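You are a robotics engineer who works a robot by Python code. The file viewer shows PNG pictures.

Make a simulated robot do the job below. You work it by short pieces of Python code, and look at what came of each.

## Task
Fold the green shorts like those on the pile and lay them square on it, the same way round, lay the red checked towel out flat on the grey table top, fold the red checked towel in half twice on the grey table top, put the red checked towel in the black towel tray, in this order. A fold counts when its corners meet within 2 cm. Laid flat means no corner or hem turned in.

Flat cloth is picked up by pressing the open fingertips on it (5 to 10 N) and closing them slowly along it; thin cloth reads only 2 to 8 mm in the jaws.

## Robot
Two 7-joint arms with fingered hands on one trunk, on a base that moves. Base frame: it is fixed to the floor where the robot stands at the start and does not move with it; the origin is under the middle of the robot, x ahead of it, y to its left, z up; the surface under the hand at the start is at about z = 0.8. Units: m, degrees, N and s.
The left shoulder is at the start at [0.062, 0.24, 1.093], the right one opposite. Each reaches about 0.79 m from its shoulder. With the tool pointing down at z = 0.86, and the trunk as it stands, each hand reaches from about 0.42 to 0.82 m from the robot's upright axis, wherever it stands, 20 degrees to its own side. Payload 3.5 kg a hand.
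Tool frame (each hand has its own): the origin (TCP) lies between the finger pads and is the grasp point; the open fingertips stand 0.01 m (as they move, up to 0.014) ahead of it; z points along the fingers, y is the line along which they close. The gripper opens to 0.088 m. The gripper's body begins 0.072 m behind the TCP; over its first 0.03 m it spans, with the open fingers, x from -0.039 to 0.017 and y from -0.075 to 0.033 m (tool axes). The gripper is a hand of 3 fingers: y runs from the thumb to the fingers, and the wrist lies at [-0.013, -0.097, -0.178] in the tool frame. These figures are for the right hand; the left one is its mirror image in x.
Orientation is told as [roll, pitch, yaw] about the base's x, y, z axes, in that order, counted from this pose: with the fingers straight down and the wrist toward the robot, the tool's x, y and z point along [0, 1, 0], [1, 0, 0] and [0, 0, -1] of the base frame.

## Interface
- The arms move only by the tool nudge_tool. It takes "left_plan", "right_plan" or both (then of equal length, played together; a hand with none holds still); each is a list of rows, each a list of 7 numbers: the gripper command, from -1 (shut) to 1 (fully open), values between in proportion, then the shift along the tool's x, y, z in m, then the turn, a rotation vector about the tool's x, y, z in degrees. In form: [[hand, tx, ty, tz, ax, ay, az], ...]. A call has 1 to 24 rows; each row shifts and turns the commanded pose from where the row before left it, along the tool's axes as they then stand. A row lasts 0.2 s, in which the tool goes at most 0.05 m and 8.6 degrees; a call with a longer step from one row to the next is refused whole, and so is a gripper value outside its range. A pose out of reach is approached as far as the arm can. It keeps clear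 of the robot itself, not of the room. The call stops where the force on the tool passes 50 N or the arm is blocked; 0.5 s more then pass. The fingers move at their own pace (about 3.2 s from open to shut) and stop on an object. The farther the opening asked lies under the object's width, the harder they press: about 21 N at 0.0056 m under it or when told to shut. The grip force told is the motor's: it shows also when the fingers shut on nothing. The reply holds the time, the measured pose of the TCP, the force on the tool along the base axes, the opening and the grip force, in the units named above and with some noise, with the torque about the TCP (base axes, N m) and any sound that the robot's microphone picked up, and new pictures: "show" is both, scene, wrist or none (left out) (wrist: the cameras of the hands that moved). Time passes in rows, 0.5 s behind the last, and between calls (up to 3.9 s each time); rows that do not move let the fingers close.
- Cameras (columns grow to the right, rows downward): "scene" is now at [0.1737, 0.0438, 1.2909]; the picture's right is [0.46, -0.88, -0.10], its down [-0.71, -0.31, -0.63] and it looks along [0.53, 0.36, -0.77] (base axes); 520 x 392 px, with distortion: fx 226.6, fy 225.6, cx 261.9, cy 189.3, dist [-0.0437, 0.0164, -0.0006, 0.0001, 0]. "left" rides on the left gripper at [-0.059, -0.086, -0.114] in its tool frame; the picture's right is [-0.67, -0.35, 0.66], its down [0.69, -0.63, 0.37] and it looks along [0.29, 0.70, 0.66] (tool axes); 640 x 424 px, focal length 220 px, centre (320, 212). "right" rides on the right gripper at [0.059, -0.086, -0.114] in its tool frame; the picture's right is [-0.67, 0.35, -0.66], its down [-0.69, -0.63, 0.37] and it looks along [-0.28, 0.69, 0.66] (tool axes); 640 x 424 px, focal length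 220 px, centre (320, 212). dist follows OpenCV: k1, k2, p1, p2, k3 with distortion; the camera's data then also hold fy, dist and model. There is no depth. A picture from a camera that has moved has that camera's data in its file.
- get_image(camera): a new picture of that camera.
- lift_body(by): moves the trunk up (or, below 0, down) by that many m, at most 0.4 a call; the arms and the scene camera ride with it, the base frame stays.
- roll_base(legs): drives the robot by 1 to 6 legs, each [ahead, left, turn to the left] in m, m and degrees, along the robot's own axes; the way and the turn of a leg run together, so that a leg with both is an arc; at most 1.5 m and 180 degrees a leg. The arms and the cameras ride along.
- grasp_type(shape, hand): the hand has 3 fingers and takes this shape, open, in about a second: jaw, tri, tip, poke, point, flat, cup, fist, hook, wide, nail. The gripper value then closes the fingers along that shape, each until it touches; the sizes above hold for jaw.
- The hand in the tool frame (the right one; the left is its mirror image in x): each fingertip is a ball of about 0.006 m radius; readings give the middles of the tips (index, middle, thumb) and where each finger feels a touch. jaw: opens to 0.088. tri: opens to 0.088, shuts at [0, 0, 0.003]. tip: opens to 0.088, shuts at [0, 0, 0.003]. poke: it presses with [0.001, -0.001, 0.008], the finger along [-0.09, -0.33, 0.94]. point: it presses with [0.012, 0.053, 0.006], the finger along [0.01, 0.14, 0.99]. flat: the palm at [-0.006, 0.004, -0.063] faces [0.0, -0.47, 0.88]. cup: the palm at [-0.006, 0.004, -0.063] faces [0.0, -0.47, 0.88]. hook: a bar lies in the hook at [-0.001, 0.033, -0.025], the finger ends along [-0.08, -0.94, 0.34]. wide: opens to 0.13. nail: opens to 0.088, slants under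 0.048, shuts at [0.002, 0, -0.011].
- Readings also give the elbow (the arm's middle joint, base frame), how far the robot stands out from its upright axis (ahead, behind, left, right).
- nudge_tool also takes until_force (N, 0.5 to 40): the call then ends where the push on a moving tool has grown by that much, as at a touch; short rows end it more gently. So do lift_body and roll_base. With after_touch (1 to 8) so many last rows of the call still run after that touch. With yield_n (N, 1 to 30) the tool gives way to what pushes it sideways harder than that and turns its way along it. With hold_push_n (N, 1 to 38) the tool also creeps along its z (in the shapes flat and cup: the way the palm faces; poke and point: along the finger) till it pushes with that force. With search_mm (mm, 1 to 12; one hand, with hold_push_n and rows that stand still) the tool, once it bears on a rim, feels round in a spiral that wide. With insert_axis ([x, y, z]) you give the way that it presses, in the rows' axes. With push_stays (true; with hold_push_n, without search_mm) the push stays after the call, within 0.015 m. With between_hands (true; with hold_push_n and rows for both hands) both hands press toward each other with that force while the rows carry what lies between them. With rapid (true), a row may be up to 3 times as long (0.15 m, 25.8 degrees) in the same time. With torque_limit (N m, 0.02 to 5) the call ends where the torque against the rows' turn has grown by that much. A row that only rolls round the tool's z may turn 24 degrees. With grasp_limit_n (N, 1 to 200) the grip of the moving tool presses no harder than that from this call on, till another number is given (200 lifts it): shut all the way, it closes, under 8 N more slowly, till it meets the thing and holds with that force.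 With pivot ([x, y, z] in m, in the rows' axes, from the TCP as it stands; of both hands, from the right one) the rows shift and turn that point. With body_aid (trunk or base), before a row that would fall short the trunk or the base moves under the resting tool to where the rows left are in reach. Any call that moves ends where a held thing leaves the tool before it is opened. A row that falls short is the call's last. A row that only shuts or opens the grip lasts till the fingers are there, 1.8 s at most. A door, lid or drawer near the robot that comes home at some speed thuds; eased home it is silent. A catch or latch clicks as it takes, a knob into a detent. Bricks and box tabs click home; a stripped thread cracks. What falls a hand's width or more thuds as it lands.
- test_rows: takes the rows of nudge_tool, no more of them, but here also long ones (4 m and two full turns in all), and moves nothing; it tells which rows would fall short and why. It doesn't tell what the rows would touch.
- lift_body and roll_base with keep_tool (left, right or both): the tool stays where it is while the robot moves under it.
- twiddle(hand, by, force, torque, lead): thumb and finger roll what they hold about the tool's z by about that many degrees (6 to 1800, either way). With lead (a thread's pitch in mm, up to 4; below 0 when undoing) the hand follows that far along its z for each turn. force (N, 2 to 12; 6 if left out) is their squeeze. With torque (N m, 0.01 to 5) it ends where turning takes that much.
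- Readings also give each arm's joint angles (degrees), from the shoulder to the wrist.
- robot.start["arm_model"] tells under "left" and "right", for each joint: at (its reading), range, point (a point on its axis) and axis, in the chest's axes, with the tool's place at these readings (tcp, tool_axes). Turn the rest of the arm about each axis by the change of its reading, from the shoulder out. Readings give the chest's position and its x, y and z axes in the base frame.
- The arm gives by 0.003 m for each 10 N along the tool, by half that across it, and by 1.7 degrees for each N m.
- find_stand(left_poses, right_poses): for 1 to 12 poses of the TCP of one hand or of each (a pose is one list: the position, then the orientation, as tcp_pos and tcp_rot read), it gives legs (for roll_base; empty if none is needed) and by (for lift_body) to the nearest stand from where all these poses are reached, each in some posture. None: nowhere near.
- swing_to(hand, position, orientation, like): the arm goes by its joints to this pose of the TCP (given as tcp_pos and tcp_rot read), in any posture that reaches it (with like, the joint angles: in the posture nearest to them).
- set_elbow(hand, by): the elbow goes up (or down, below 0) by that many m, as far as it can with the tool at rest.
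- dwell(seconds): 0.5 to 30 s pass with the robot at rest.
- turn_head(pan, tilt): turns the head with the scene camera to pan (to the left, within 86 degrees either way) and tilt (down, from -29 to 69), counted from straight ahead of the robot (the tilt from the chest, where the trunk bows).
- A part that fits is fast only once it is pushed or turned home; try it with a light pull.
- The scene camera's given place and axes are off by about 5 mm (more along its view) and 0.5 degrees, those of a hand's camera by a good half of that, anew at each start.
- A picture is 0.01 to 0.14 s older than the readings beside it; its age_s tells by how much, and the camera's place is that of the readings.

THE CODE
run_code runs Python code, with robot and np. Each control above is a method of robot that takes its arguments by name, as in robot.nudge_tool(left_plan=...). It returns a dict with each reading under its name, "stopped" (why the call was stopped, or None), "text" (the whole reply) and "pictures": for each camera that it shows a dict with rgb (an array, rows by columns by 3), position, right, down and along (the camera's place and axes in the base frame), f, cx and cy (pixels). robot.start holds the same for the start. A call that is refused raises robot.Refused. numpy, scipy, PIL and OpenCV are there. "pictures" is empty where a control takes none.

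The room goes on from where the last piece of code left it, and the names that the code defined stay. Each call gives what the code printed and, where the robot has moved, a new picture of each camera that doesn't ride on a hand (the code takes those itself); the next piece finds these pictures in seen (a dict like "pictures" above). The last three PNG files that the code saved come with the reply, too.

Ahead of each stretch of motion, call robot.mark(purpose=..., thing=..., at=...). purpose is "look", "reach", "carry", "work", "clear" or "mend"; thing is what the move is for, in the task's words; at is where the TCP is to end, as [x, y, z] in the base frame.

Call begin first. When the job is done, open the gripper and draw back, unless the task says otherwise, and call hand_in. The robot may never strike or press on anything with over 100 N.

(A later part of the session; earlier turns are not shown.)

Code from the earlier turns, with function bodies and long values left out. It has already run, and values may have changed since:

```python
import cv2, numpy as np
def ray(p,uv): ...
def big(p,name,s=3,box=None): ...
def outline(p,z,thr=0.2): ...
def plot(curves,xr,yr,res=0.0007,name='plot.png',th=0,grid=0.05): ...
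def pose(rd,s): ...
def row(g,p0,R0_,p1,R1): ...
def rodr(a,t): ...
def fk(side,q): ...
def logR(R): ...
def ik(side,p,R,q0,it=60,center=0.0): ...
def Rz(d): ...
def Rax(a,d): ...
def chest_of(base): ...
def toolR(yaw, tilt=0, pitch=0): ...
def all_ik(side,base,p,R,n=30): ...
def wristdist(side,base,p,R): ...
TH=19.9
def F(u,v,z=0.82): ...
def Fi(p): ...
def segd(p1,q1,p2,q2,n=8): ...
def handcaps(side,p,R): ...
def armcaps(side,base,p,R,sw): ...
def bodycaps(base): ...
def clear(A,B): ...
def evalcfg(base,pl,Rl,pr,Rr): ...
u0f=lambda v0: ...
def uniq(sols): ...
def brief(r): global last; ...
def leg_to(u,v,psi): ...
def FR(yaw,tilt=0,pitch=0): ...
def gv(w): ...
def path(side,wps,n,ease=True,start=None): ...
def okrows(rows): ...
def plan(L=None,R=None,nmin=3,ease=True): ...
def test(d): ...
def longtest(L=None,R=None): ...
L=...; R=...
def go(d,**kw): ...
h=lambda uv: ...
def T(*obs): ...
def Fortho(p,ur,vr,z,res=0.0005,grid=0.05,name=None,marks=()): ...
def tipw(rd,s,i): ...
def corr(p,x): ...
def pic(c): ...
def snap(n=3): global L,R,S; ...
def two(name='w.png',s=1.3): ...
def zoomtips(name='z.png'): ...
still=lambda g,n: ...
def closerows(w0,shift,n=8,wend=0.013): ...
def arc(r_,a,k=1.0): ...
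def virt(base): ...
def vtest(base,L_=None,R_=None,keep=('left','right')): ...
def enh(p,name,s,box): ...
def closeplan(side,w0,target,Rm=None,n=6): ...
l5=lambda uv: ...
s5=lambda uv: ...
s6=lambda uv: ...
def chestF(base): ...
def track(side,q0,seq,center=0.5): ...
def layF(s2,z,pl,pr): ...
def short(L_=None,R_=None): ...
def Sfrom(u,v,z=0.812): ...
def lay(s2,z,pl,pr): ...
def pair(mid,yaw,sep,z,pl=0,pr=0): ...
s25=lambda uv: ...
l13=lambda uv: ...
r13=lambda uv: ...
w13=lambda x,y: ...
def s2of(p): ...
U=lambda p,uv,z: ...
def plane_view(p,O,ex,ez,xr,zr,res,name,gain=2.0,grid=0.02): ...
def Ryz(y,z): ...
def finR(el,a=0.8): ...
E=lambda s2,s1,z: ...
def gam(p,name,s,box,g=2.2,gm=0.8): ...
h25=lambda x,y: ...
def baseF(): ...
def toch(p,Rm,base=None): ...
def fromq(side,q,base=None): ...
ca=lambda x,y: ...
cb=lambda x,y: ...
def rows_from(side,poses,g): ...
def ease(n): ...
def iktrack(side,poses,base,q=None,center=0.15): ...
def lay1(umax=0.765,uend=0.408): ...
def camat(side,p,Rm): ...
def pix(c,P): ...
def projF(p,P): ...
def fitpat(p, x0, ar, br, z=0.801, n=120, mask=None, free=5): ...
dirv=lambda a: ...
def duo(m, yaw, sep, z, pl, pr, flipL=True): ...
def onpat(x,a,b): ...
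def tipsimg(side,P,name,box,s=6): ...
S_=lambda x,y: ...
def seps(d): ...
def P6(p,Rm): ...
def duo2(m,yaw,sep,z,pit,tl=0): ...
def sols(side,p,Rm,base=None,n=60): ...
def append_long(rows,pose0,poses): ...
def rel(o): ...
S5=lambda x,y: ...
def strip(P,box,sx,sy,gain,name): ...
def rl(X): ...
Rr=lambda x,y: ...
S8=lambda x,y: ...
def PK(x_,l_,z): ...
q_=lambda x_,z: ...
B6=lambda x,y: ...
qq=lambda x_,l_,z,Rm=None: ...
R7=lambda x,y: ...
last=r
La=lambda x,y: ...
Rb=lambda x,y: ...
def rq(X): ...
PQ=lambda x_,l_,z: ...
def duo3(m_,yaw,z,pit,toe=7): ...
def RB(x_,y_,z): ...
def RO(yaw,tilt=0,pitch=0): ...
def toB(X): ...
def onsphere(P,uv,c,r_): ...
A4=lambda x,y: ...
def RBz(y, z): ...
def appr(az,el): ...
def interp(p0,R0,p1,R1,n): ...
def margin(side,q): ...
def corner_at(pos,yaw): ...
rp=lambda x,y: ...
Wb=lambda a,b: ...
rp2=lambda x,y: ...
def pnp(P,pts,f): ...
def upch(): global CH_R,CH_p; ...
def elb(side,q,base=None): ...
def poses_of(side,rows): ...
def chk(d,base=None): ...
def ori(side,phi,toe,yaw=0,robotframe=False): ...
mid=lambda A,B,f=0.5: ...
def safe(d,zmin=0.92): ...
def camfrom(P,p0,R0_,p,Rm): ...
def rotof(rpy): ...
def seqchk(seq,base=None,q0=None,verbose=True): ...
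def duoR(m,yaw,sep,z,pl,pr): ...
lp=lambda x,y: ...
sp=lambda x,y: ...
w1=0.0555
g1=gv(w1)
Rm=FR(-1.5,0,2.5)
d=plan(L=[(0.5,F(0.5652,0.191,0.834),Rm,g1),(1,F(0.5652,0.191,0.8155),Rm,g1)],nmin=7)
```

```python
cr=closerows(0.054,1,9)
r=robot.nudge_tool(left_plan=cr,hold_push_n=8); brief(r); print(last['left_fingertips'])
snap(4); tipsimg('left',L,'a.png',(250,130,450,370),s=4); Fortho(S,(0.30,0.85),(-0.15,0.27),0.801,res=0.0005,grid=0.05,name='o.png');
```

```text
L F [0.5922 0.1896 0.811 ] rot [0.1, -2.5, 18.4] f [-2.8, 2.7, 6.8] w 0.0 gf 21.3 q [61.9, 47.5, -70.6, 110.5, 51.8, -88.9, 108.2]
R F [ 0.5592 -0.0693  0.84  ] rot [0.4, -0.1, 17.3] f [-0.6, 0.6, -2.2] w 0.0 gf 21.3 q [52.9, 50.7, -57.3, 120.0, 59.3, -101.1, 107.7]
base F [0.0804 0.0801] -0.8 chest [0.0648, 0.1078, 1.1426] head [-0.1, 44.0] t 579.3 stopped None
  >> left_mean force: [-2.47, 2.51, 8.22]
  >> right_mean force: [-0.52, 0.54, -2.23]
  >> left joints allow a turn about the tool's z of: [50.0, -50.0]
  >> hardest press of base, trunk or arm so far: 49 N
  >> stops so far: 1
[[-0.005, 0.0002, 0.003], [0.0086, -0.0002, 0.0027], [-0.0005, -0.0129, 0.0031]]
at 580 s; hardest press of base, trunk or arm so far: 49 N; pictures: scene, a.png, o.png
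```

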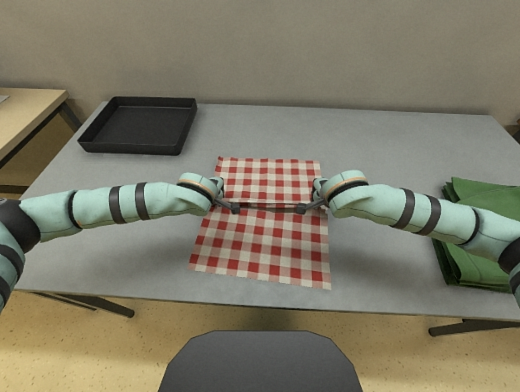

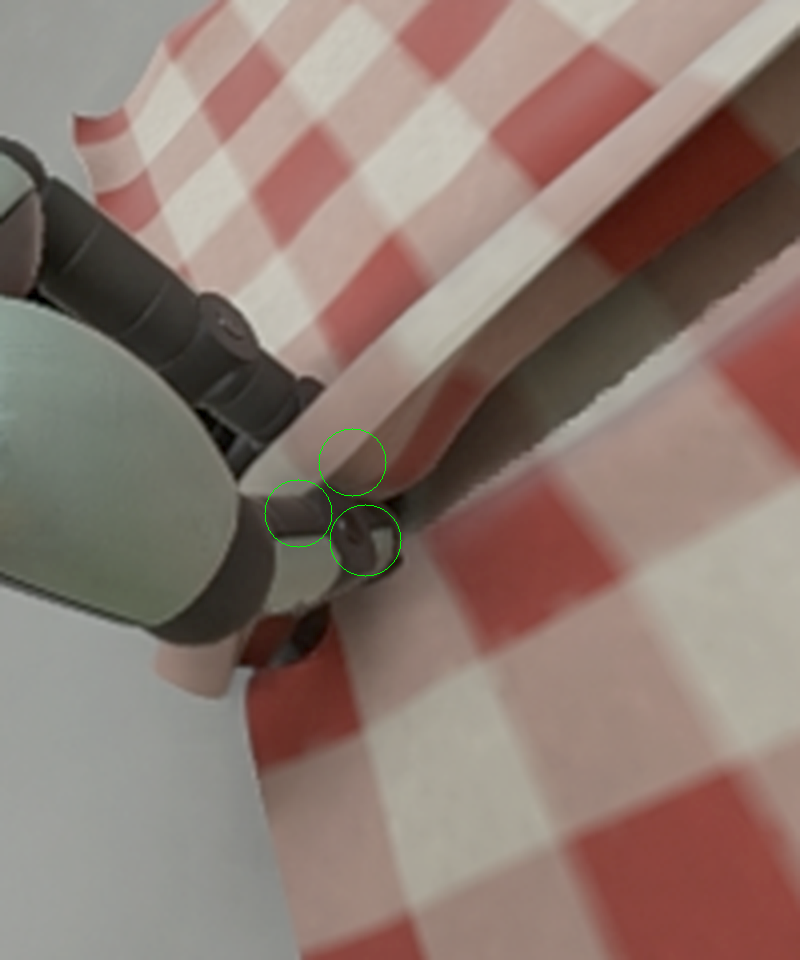

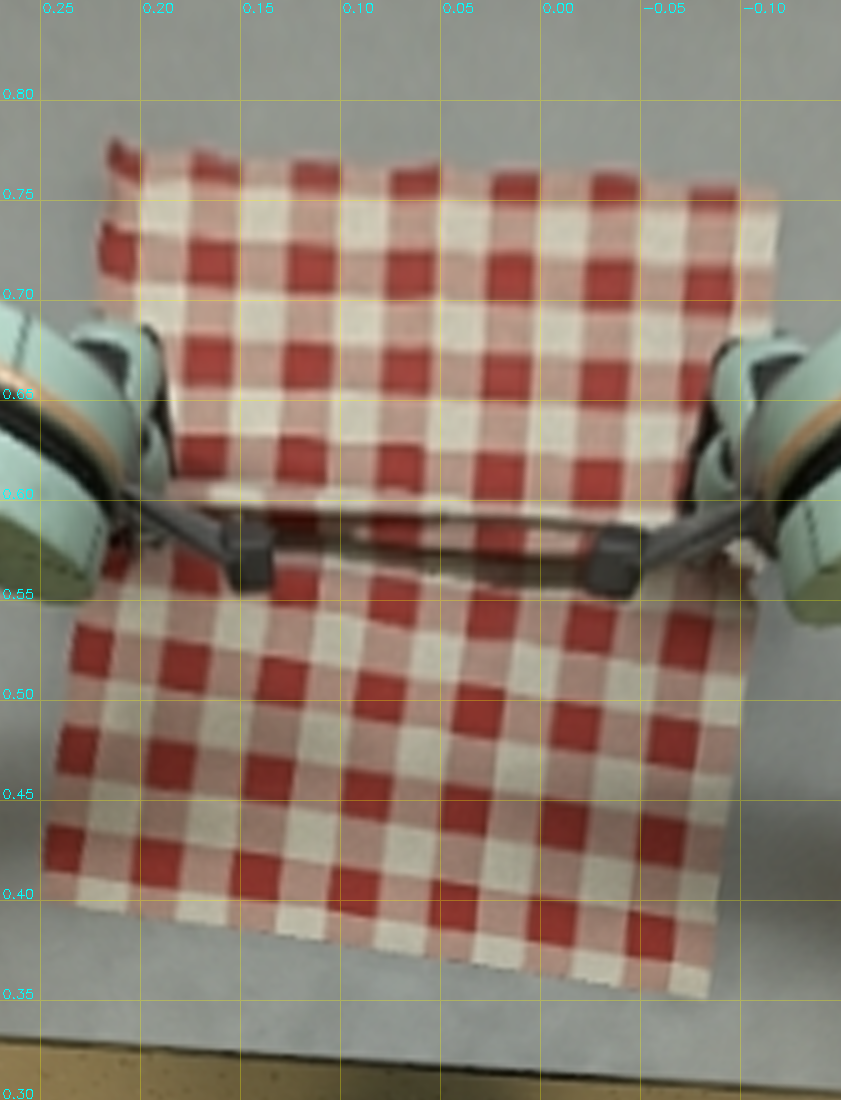

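```python
def duoO(m,yaw,sep,z,pit,dz=0.0,du=0.0):
    (a,Ra),(b,Rb)=duo2(m,yaw,sep,z,pit); return (a+F(*(dirv(yaw)*du),0)+[0,0,dz],Ra),(b,Rb)
def both(wps,g=-1,nmin=6):
    return plan(L=[(f,*w[0],g) for f,w in wps],R=[(f,*w[1],g) for f,w in wps],nmin=nmin)
e1=np.array([0.475,0.07]); dv=dirv(5); s1=e1+0.258*dv
d=both([(0.25,duoO((0.572,0.061),-2,0.259,0.895,3,-0.014,0.006)),(0.55,duoO((0.60,0.07),1,0.259,1.0,10,-0.014,0.002)),(1,duoO(s1,5,0.259,1.035,22,-0.014,0.004))],nmin=18)
print(seps(d))
if safe(d):
    robot.mark(purpose='work',thing='red checked towel',at=F(0.478,0.20,0.828).tolist())
    go(d); print(last['left_elbow'],last['right_elbow'])
    snap(5); big(S,'s.png',5,(170,60,360,220)); two('w.png',1.3)
```

```text
[0.2619 0.2612 0.2606 0.2602 0.2596 0.259  0.2588 0.2589 0.2591 0.2595 0.2597 0.2598 0.2598 0.2597 0.2596 0.2595 0.2595 0.2594]
left 18 ikerr 0.0 margin 21.0 elbow z over table 1.036 min 1.036 end q [78, 51, -58, 101, 56, -91, 100]
right 18 ikerr 0.0 margin 19.0 elbow z over table 1.012 min 1.012 end q [77, 45, -51, 93, 55, -82, 81]
SAFE
L F [0.7238 0.223  1.0173] rot [0.0, -21.9, 25.0] f [-1.5, 2.0, -0.9] w 0.0 gf 21.1 q [78.9, 52.3, -60.1, 101.8, 56.1, -90.9, 101.7]
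R F [ 0.7435 -0.0349  1.0352] rot [-0.5, -21.9, 25.2] f [-0.5, -0.1, -2.0] w 0.0 gf 21.3 q [74.6, 42.9, -47.1, 93.8, 54.1, -84.2, 79.4]
base F [0.0804 0.0801] -0.8 chest [0.0655, 0.1087, 1.1432] head [-0.1, 44.0] t 584.3 stopped None
  >> left joints allow a turn about the tool's z of: [160.0, -60.0]
  >> right joints allow a turn about the tool's z of: [110.0, -120.0]
  >> hardest press of base, trunk or arm so far: 49 N
  >> stops so far: 1
[0.233, 0.582, 1.124] [0.492, -0.123, 1.09]
at 585 s; hardest press of base, trunk or arm so far: 49 N; pictures: scene, s.png, w.png
```

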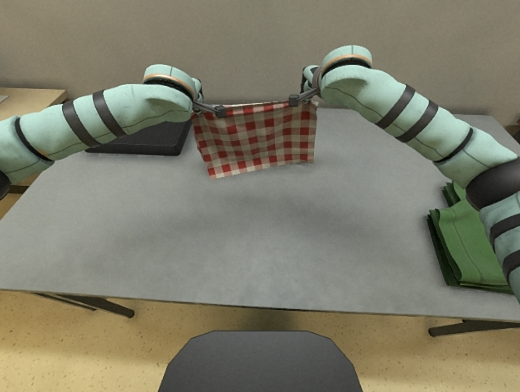

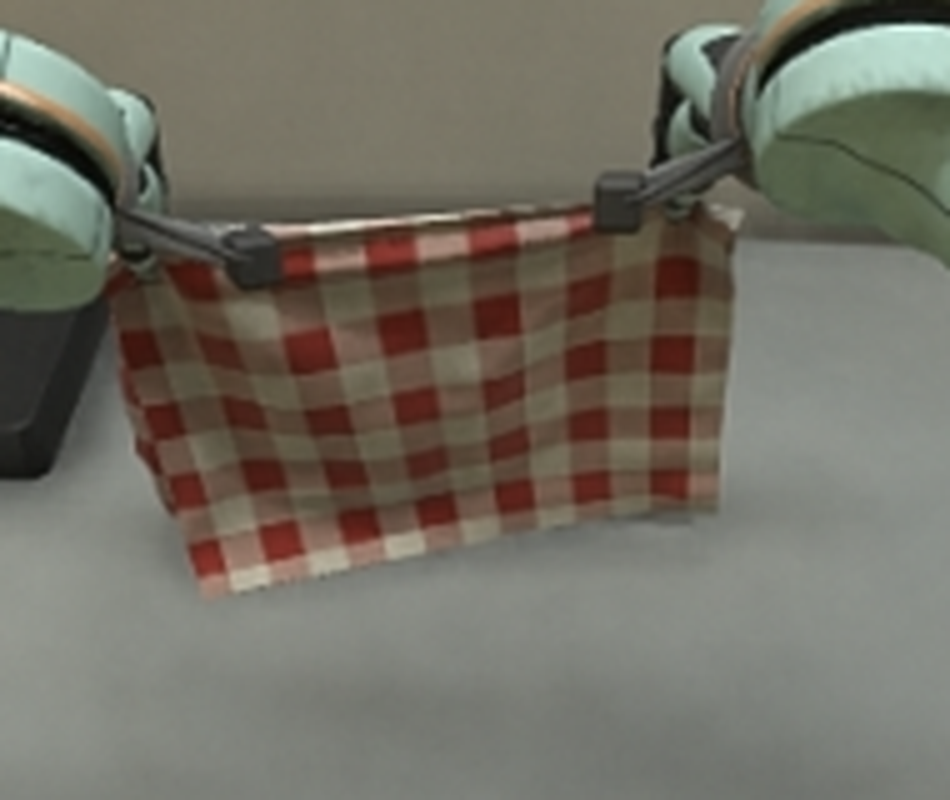

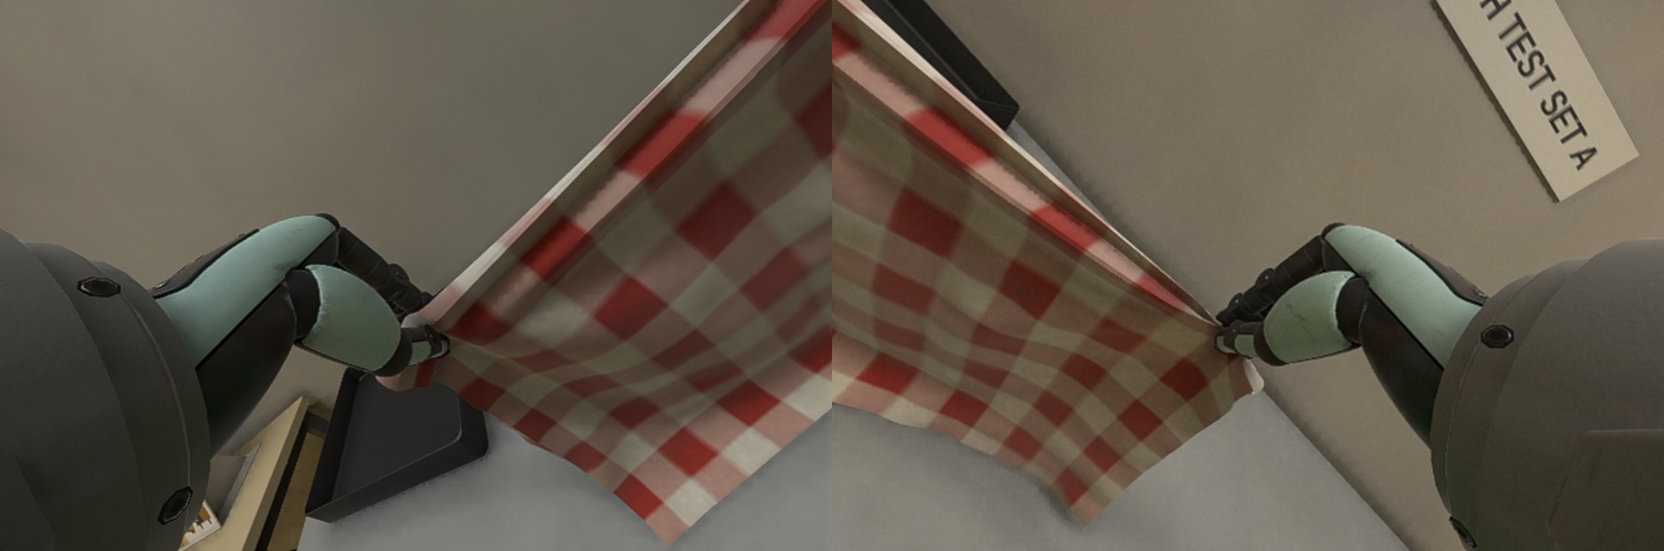

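```python
print(T((S,(210.3,179.5)),(L,(513.5,419))),T((S,(313.3,162.2)),(R,(194.3,404))))
snap(5); big(S,'s.png',6,(170,80,340,200)); gam(L,'a.png',4,(280,230,640,424),g=1.7); gam(R,'b.png',4,(0,230,360,424),g=1.7)
```

```text
(array([0.6776, 0.2283, 0.7997]), [0.0011, 0.0011]) (array([ 0.7252, -0.0919,  0.8251]), [0.0001, 0.0001])
at 589 s; hardest press of base, trunk or arm so far: 49 N; pictures: s.png, a.png, b.png
```

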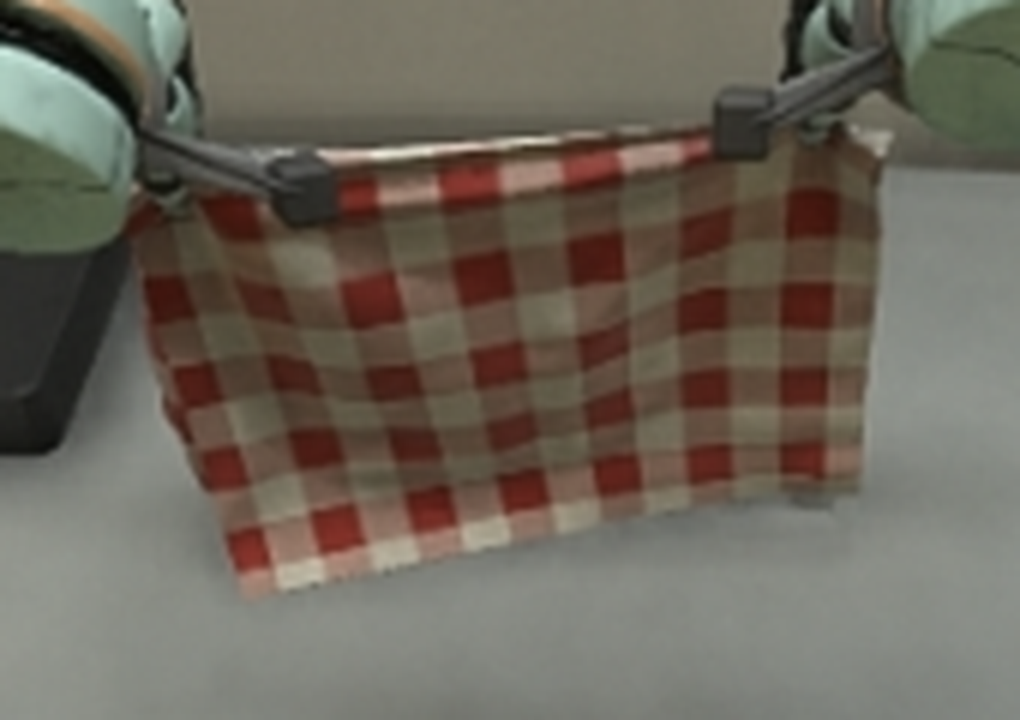

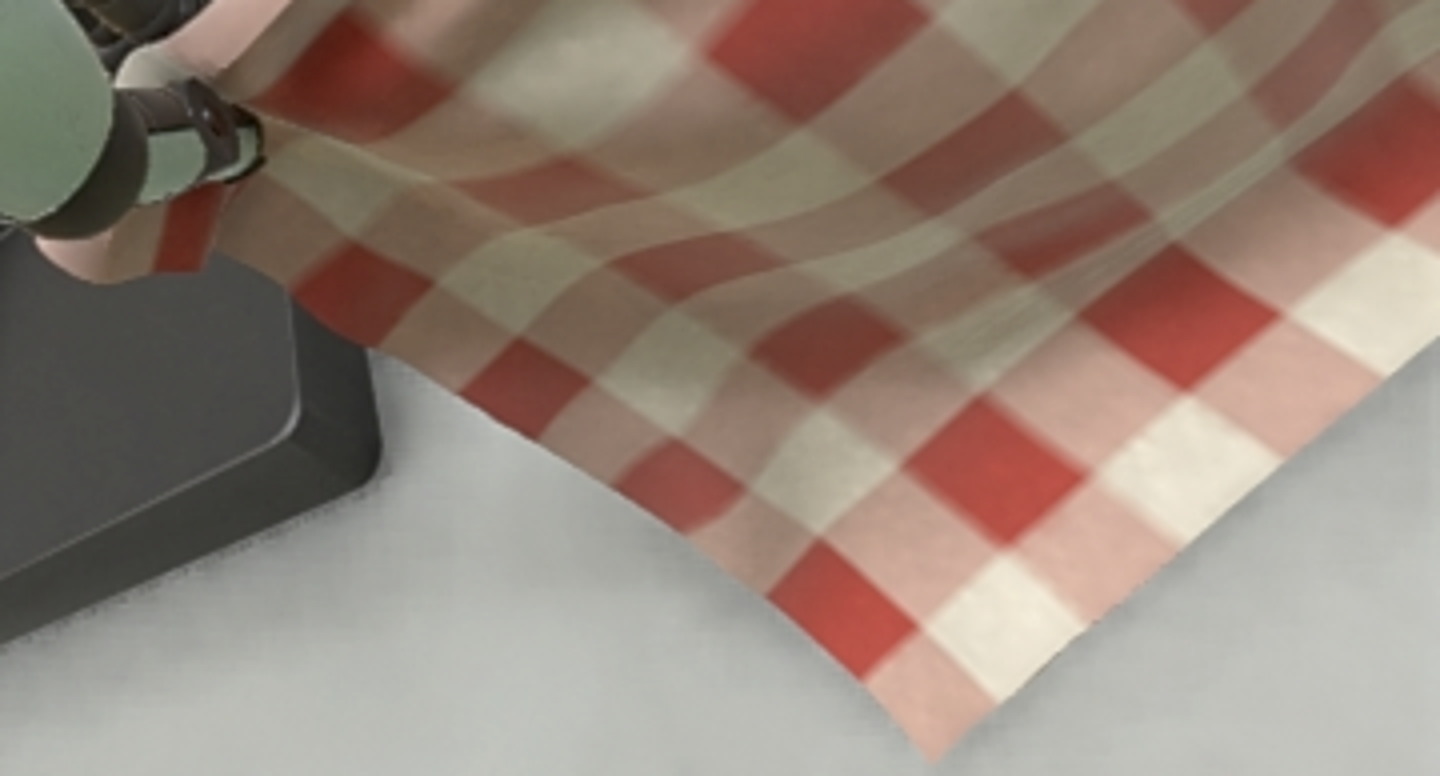

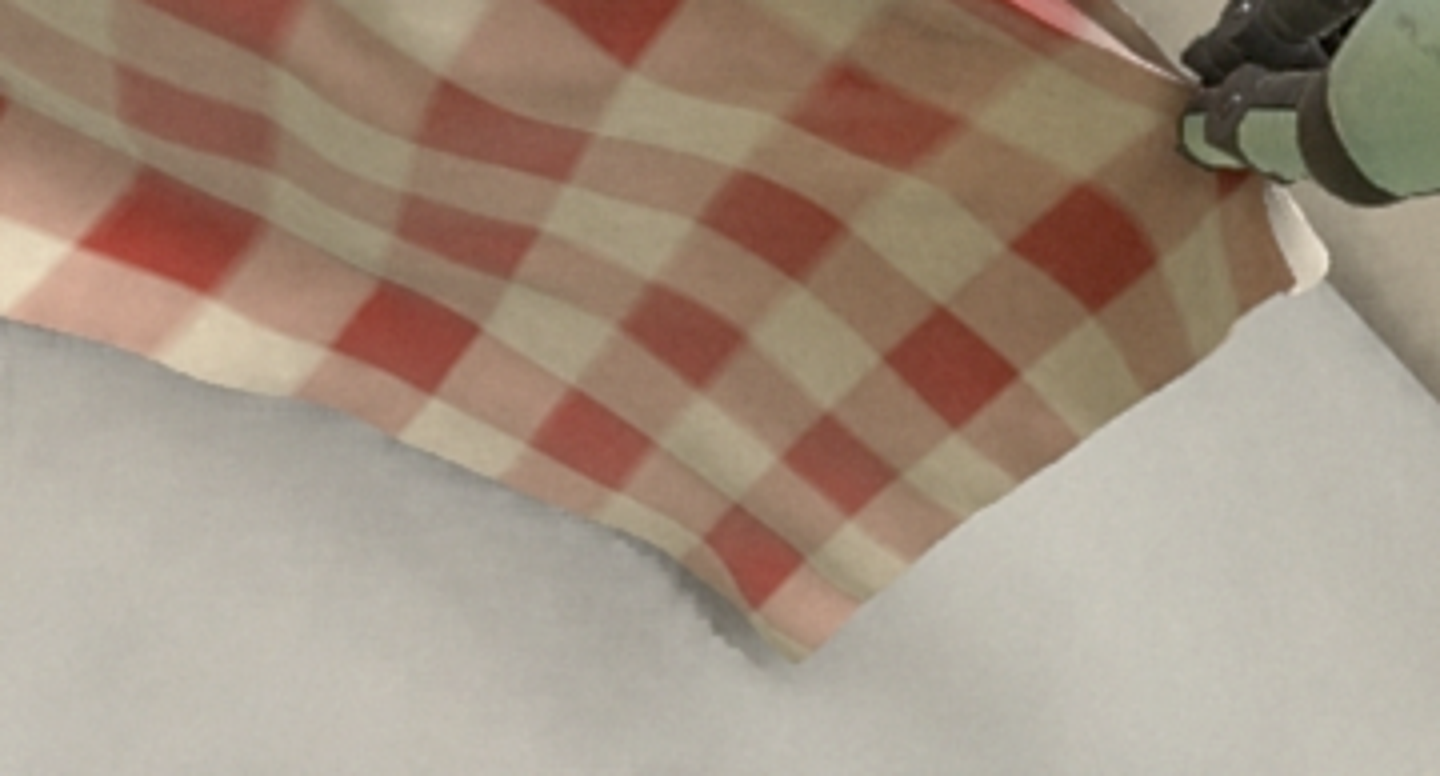

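```python
d=both([(1,duoO(s1+0.004*dv,5,0.26,1.047,22,0,0))],nmin=5)
if safe(d):
    go(d)
    snap(8); gam(S,'s.png',7,(170,70,340,190),g=1.6); two('w.png',1.3)
    print(Fi(S['position']))
```

```text
left 5 ikerr 0.0 margin 43.0 elbow z over table 1.124 min 1.124 end q [81, 53, -58, 101, 60, -92, 99]
right 5 ikerr 0.0 margin 51.0 elbow z over table 1.088 min 1.088 end q [76, 43, -47, 92, 55, -84, 78]
SAFE
L F [0.7242 0.2225 1.0471] rot [0.0, -21.9, 25.0] f [0.0, 3.4, -1.1] w 0.0 gf 21.2 q [81.6, 52.8, -58.3, 101.6, 60.4, -93.4, 100.4]
R F [ 0.7478 -0.0359  1.0471] rot [0.0, -21.9, 25.0] f [-0.6, -0.9, -2.7] w 0.0 gf 21.4 q [75.9, 43.0, -46.3, 92.6, 55.7, -84.3, 78.4]
base F [0.0804 0.0801] -0.8 chest [0.0658, 0.1089, 1.1431] head [-0.1, 44.0] t 594.4 stopped None
  >> left joints allow a turn about the tool's z of: [150.0, -60.0]
  >> right joints allow a turn about the tool's z of: [100.0, -110.0]
  >> hardest press of base, trunk or arm so far: 49 N
  >> stops so far: 1
[0.2328 0.0782 1.3405]
at 595 s; hardest press of base, trunk or arm so far: 49 N; pictures: scene, s.png, w.png
```

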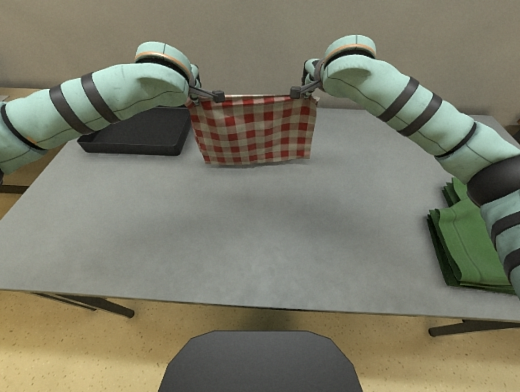

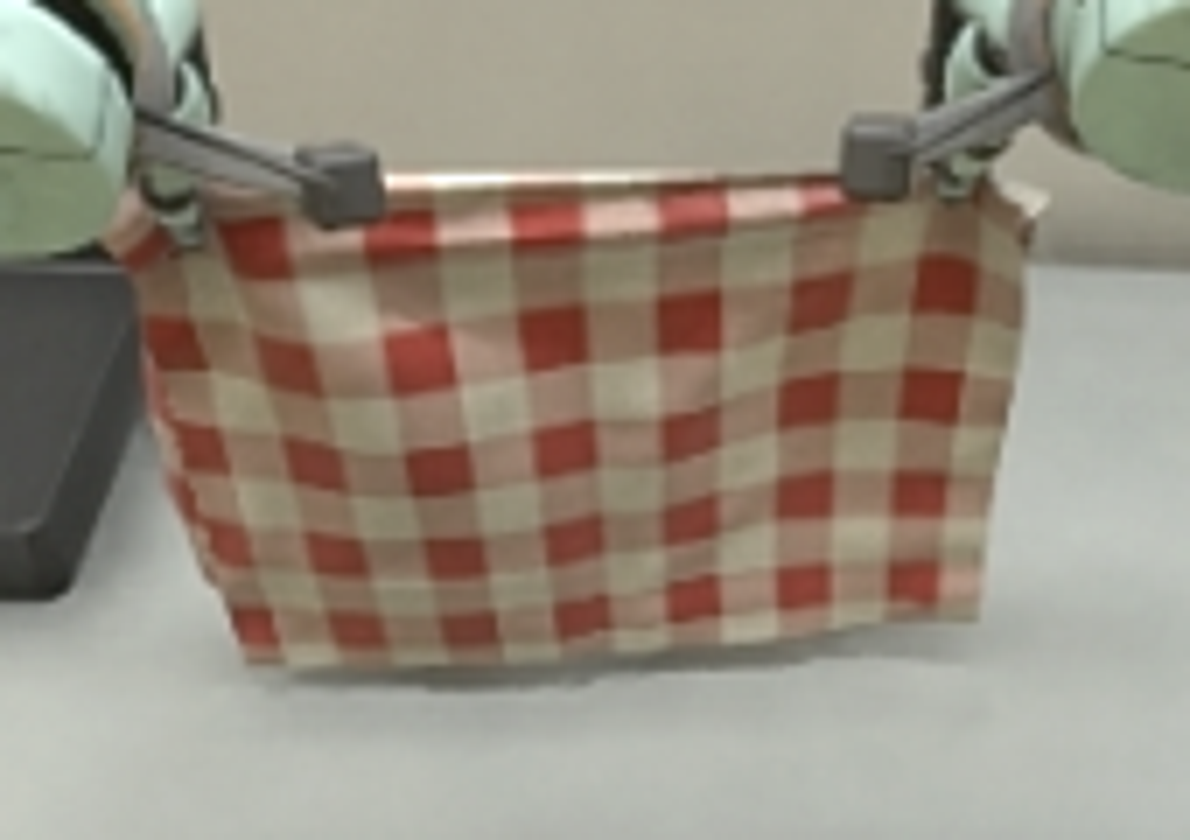

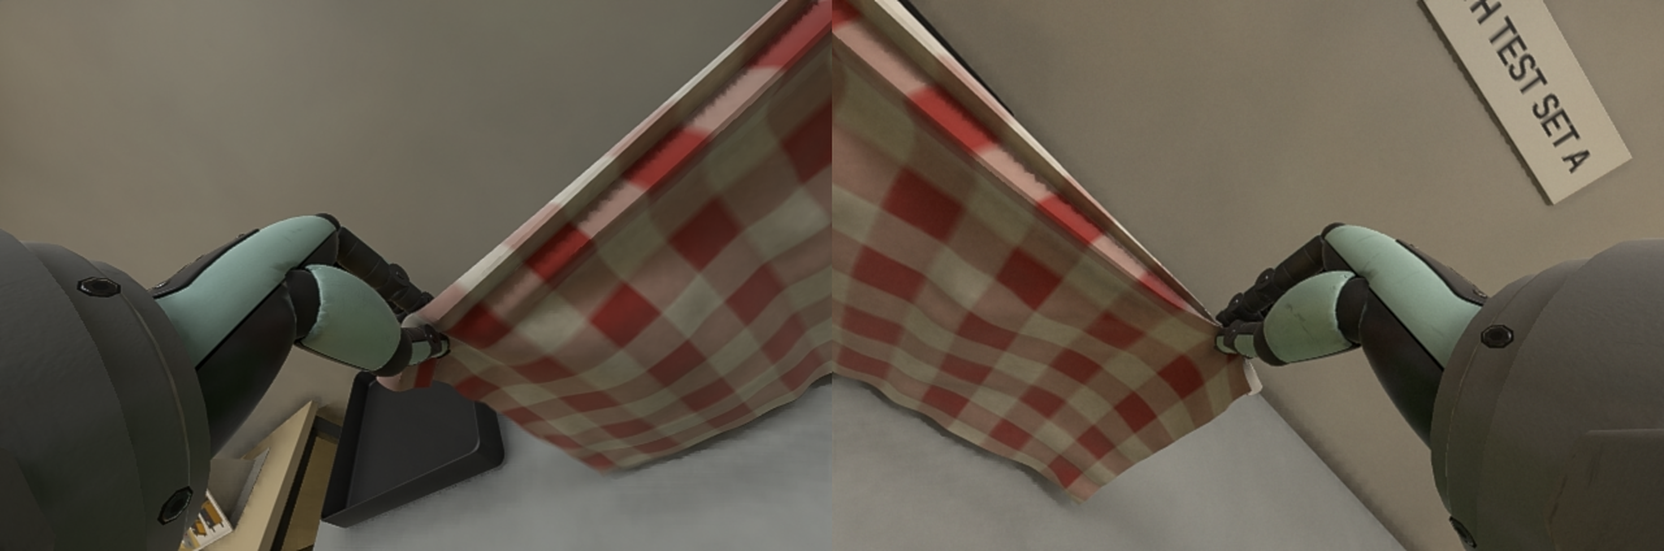

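```python
o=Fi(S['position']); dr=Rz(-TH)@np.array(ray(S,(198.8,152.4))).reshape(-1)[-3:]
for u in (0.72,0.74,0.76): print((o+dr*(u-o[0])/dr[0]).round(3))
s0=s1+0.004*dv
pts=[(0.13,0.032,1.017,24),(0.36,0.095,0.962,29),(0.60,0.165,0.897,35),(0.83,0.228,0.844,40),(1,0.275,0.827,43)]
d=both([(f,duo2(s0-x*dv,5,0.26,z,p)) for f,x,z,p in pts],nmin=18)
if safe(d):
    robot.mark(purpose='work',thing='red checked towel',at=duo2(s0-0.275*dv,5,0.26,0.827,43)[0][0].tolist())
    go(d); print(last['left_elbow'],last['right_elbow'])
    snap(6); big(S,'s.png',5,(150,150,380,310)); two('w.png',1.3)
```

```text
[0.72  0.255 0.874]
[0.74  0.263 0.855]
[0.76  0.27  0.836]
left 18 ikerr 0.0 margin 13.0 elbow z over table 0.919 min 0.888 end q [17, 38, -70, 130, -26, -106, 117]
right 18 ikerr 0.0 margin 13.0 elbow z over table 0.918 min 0.911 end q [14, 46, -61, 131, -31, -80, 107]
NOT SAFE
at 595 s; hardest press of base, trunk or arm so far: 49 N; pictures: scene
```

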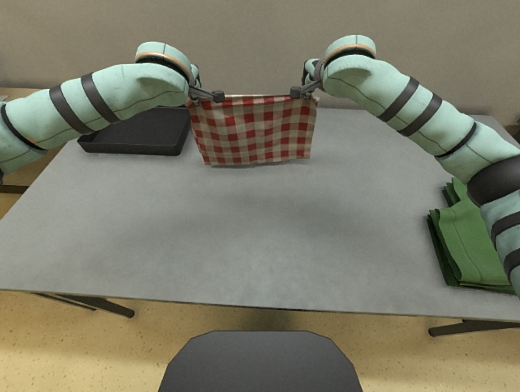

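```python
if safe(d,zmin=0.90):
    robot.mark(purpose='work',thing='red checked towel',at=duo2(s0-0.275*dv,5,0.26,0.827,43)[0][0].tolist())
    go(d); print(last['left_elbow'],last['right_elbow'])
    snap(6); big(S,'s.png',5,(150,150,380,310)); two('w.png',1.3)
```

```text
left 18 ikerr 0.0 margin 13.0 elbow z over table 0.919 min 0.888 end q [17, 38, -70, 130, -26, -106, 117]
right 18 ikerr 0.0 margin 13.0 elbow z over table 0.918 min 0.911 end q [14, 46, -61, 131, -31, -80, 107]
SAFE
L F [0.4514 0.1982 0.8261] rot [0.3, -43.1, 24.4] f [0.0, 2.6, 0.5] w 0.0 gf 21.0 q [37.2, 41.5, -89.2, 130.6, -3.3, -131.8, 143.0]
R F [ 0.4725 -0.0601  0.8264] rot [0.4, -43.0, 24.7] f [1.3, -0.1, -0.3] w 0.0 gf 20.5 q [22.9, 50.1, -70.6, 131.7, -26.3, -89.4, 117.4]
base F [0.0804 0.0801] -0.8 chest [0.0636, 0.1077, 1.143] head [-0.1, 44.0] t 599.4 stopped None
  >> left joints allow a turn about the tool's z of: [190.0, -80.0]
  >> right joints allow a turn about the tool's z of: [90.0, -200.0]
  >> hardest press of base, trunk or arm so far: 49 N
  >> stops so far: 1
[0.115, 0.549, 0.929] [0.332, -0.271, 0.934]
at 599 s; hardest press of base, trunk or arm so far: 49 N; pictures: scene, s.png, w.png
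```

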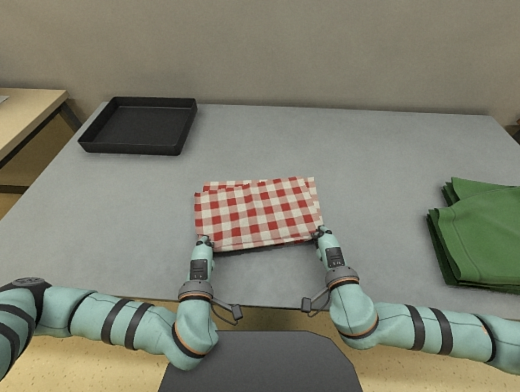

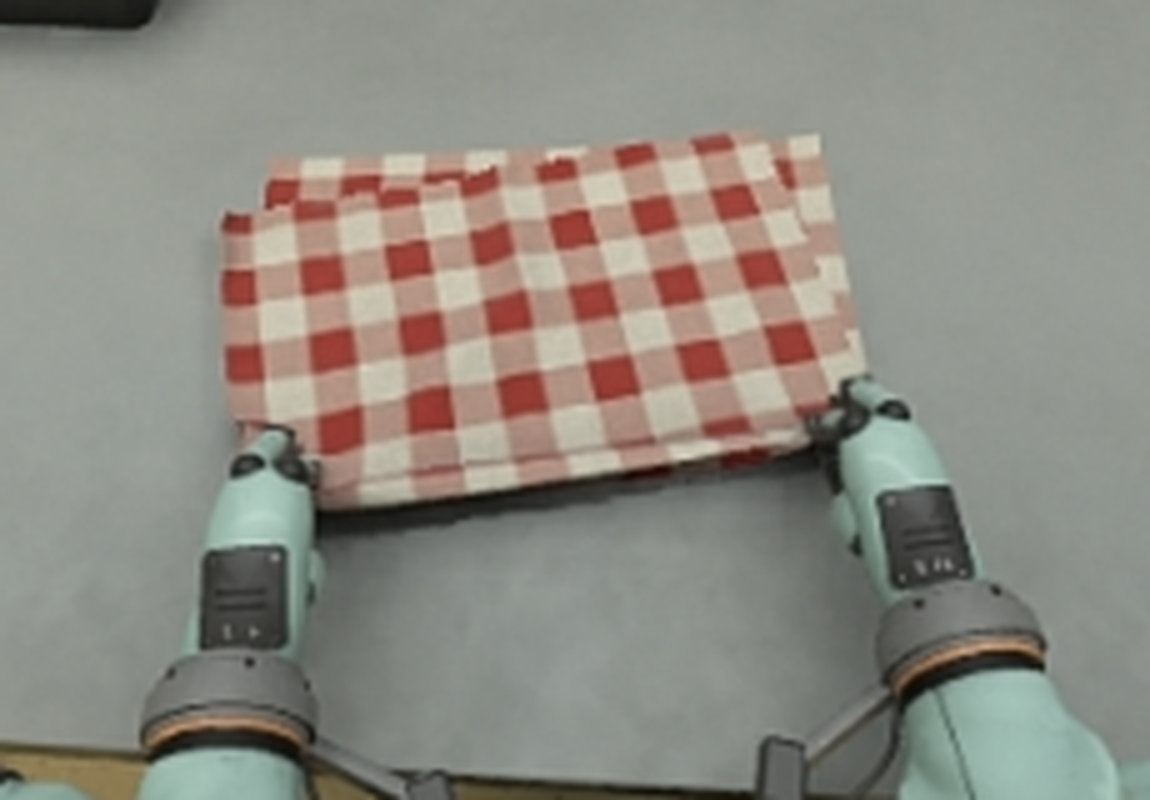

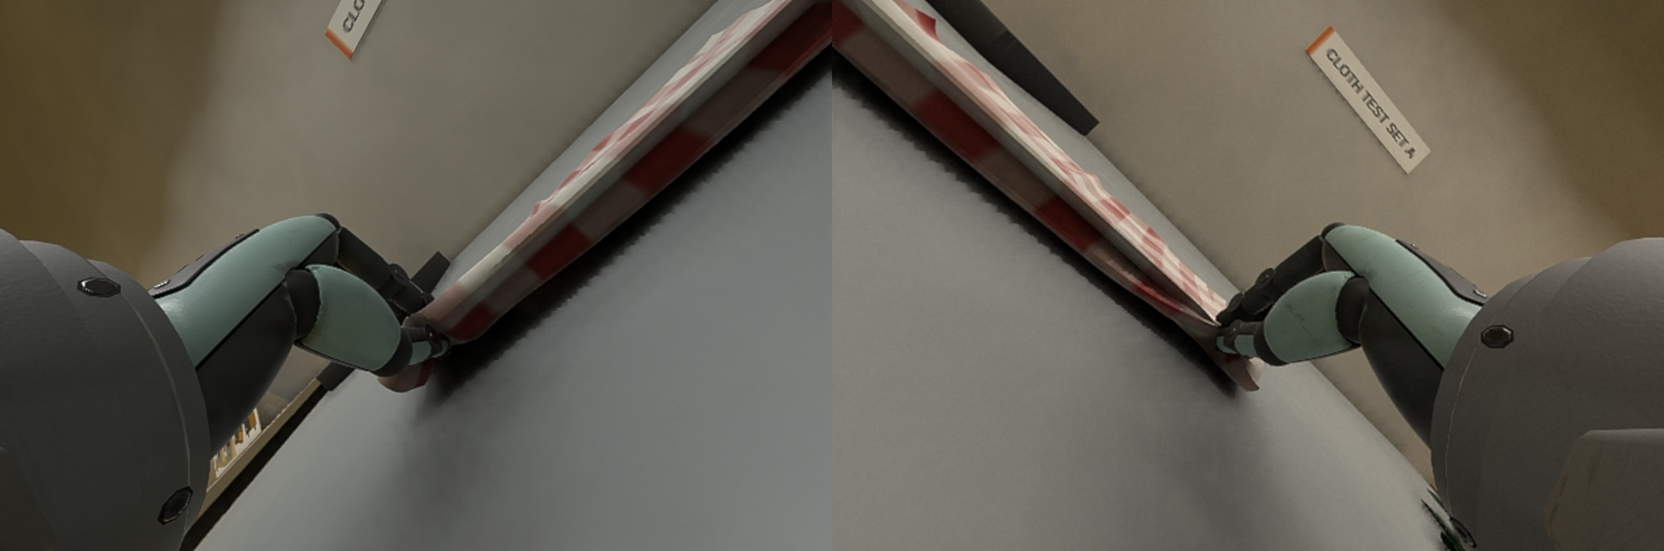

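```python
snap(8); Fortho(S,(0.40,0.75),(-0.15,0.31),0.803,res=0.0004,grid=0.05,name='o.png'); gam(R,'b.png',8,(30,0,130,70),g=1.6)
sp=lambda x,y:(150+x/5-0.5,150+y/5-0.5)
print('bottom-left',U(S,sp(270,158),0.801).round(4),'bottom-right',U(S,sp(820,135),0.801).round(4),'top-right',U(S,sp(765,130),0.804).round(4))
print('tip',T((S,sp(224,213)),(R,(79.5,14.5))))
xt,c_=fitpat(S,(0.42,0.075,191.5,0.0247,-0.0247),(-9,-4),(-5.5,6),z=0.804,free=3); print(xt.round(4),c_,onpat(xt,-9.63,-6.78),onpat(xt,-9.63,6.78))
```

```text
bottom-left [0.6695 0.2492 0.801 ] bottom-right [ 0.6856 -0.0916  0.801 ] top-right [ 0.6874 -0.0568  0.804 ]
tip (array([0.619 , 0.2651, 0.814 ]), [0.0012, 0.0012])
[  0.4229   0.0611 191.9137   0.0247  -0.0247] 0.9310597677743959 [0.6211 0.274 ] [ 0.6902 -0.0537]
at 599 s; hardest press of base, trunk or arm so far: 49 N; pictures: o.png, b.png
```

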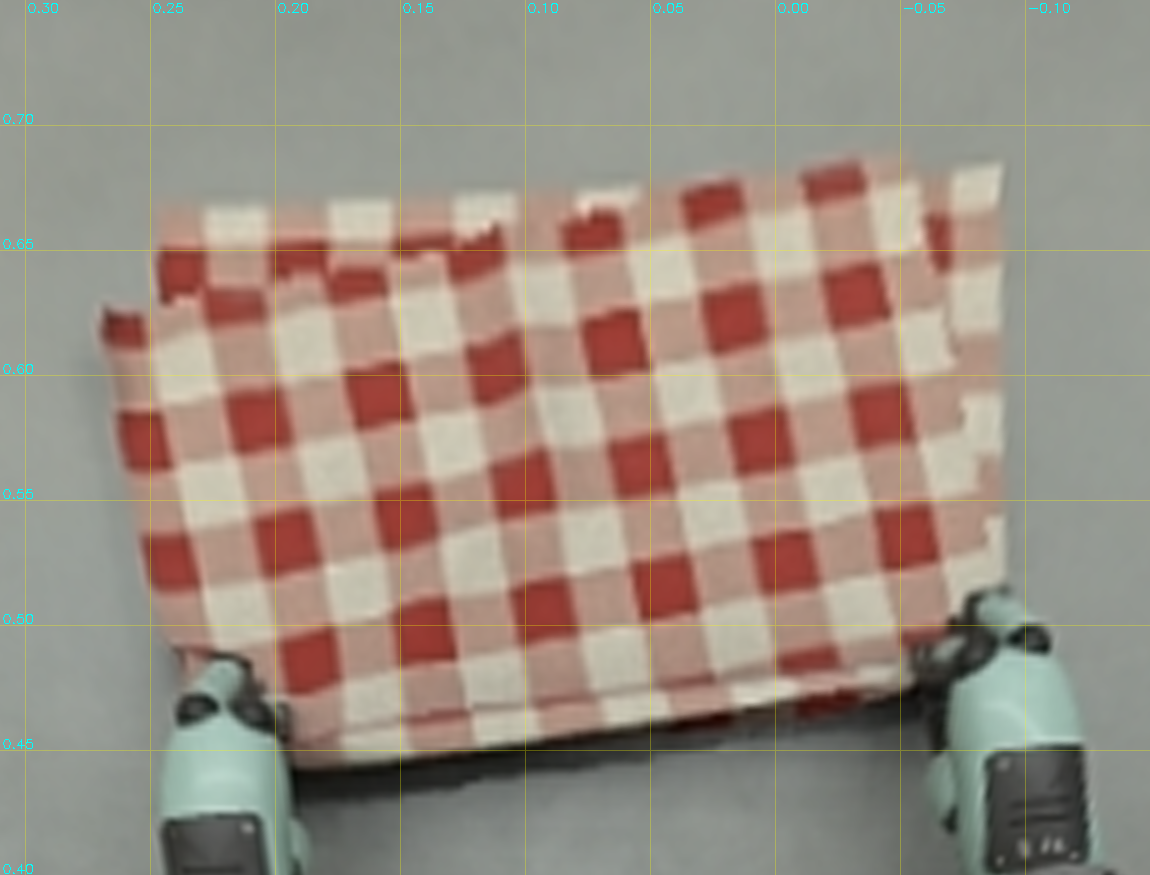

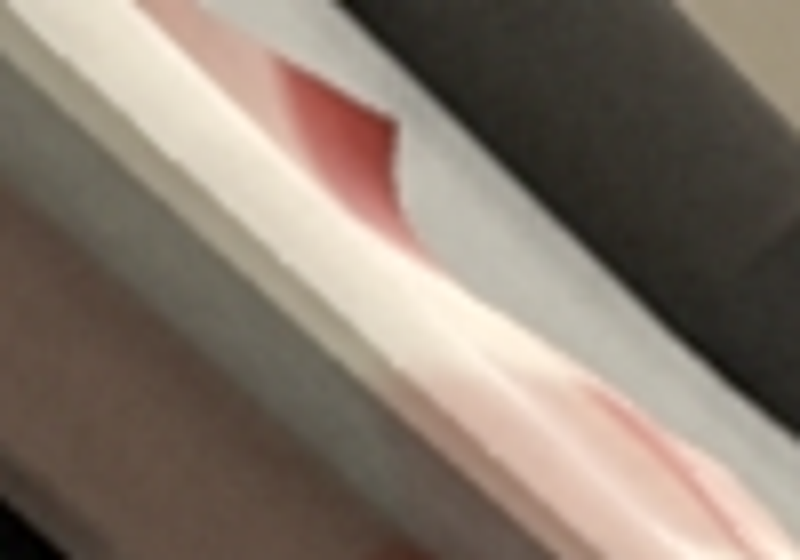

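```python
g2=gv(0.026); yawc=xt[2]-270
pc=onpat(xt,-9.0,-6.62); print(pc,yawc)
pL,RL=pose(last,'left')
rows=[[g2,0,0,0,0,0,0]]
A=(F(0.428,0.255,0.832),FR(0,0,40))
rows+=path('left',[(1,*A,g2)],5)
rows+=path('left',[(0.3,F(0.47,0.30,0.86),FR(-22,0,32),g2),(0.7,F(0.57,0.285,0.87),FR(-60,0,12),g2),(1,F(*pc,0.845),FR(yawc,0,0),g2)],16,start=A)
d={'left_plan':rows}
if safe(d,zmin=0.90):
    robot.mark(purpose='mend',thing='red checked towel',at=F(*pc,0.8135).tolist())
    go(d); print(last['left_elbow'],last['right_elbow'])
    snap(6); big(S,'s.png',5,(130,140,380,310)); gam(L,'b.png',2,(0,0,640,424),g=1.4)
```

```text
[0.6066 0.2669] -78.0863138623026
left 22 ikerr 0.0041 margin 1.0 elbow z over table 0.924 min 0.924 end q [105, 58, -129, 88, -15, 33, 80]
SAFE
L F [0.606  0.2678 0.8452] rot [-0.2, -0.4, -58.1] f [1.2, 2.6, 0.4] w 0.0276 gf 0.1 q [83.5, 65.0, -94.5, 89.4, -61.3, 43.3, 108.0]
R F [ 0.4728 -0.0596  0.8262] rot [0.4, -43.0, 24.7] f [0.3, -1.7, -0.9] w 0.0 gf 21.2 q [22.8, 50.0, -70.7, 131.7, -26.4, -89.5, 117.4]
base F [0.0804 0.0801] -0.8 chest [0.0644, 0.1085, 1.1429] head [-0.1, 44.0] t 604.9 stopped None
  >> left joints allow a turn about the tool's z of: [360.0, -10.0]
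  >> hardest press of base, trunk or arm so far: 49 N
  >> stops so far: 1
[0.187, 0.615, 1.153] [0.332, -0.271, 0.933]
at 605 s; hardest press of base, trunk or arm so far: 49 N; pictures: scene, s.png, b.png
```

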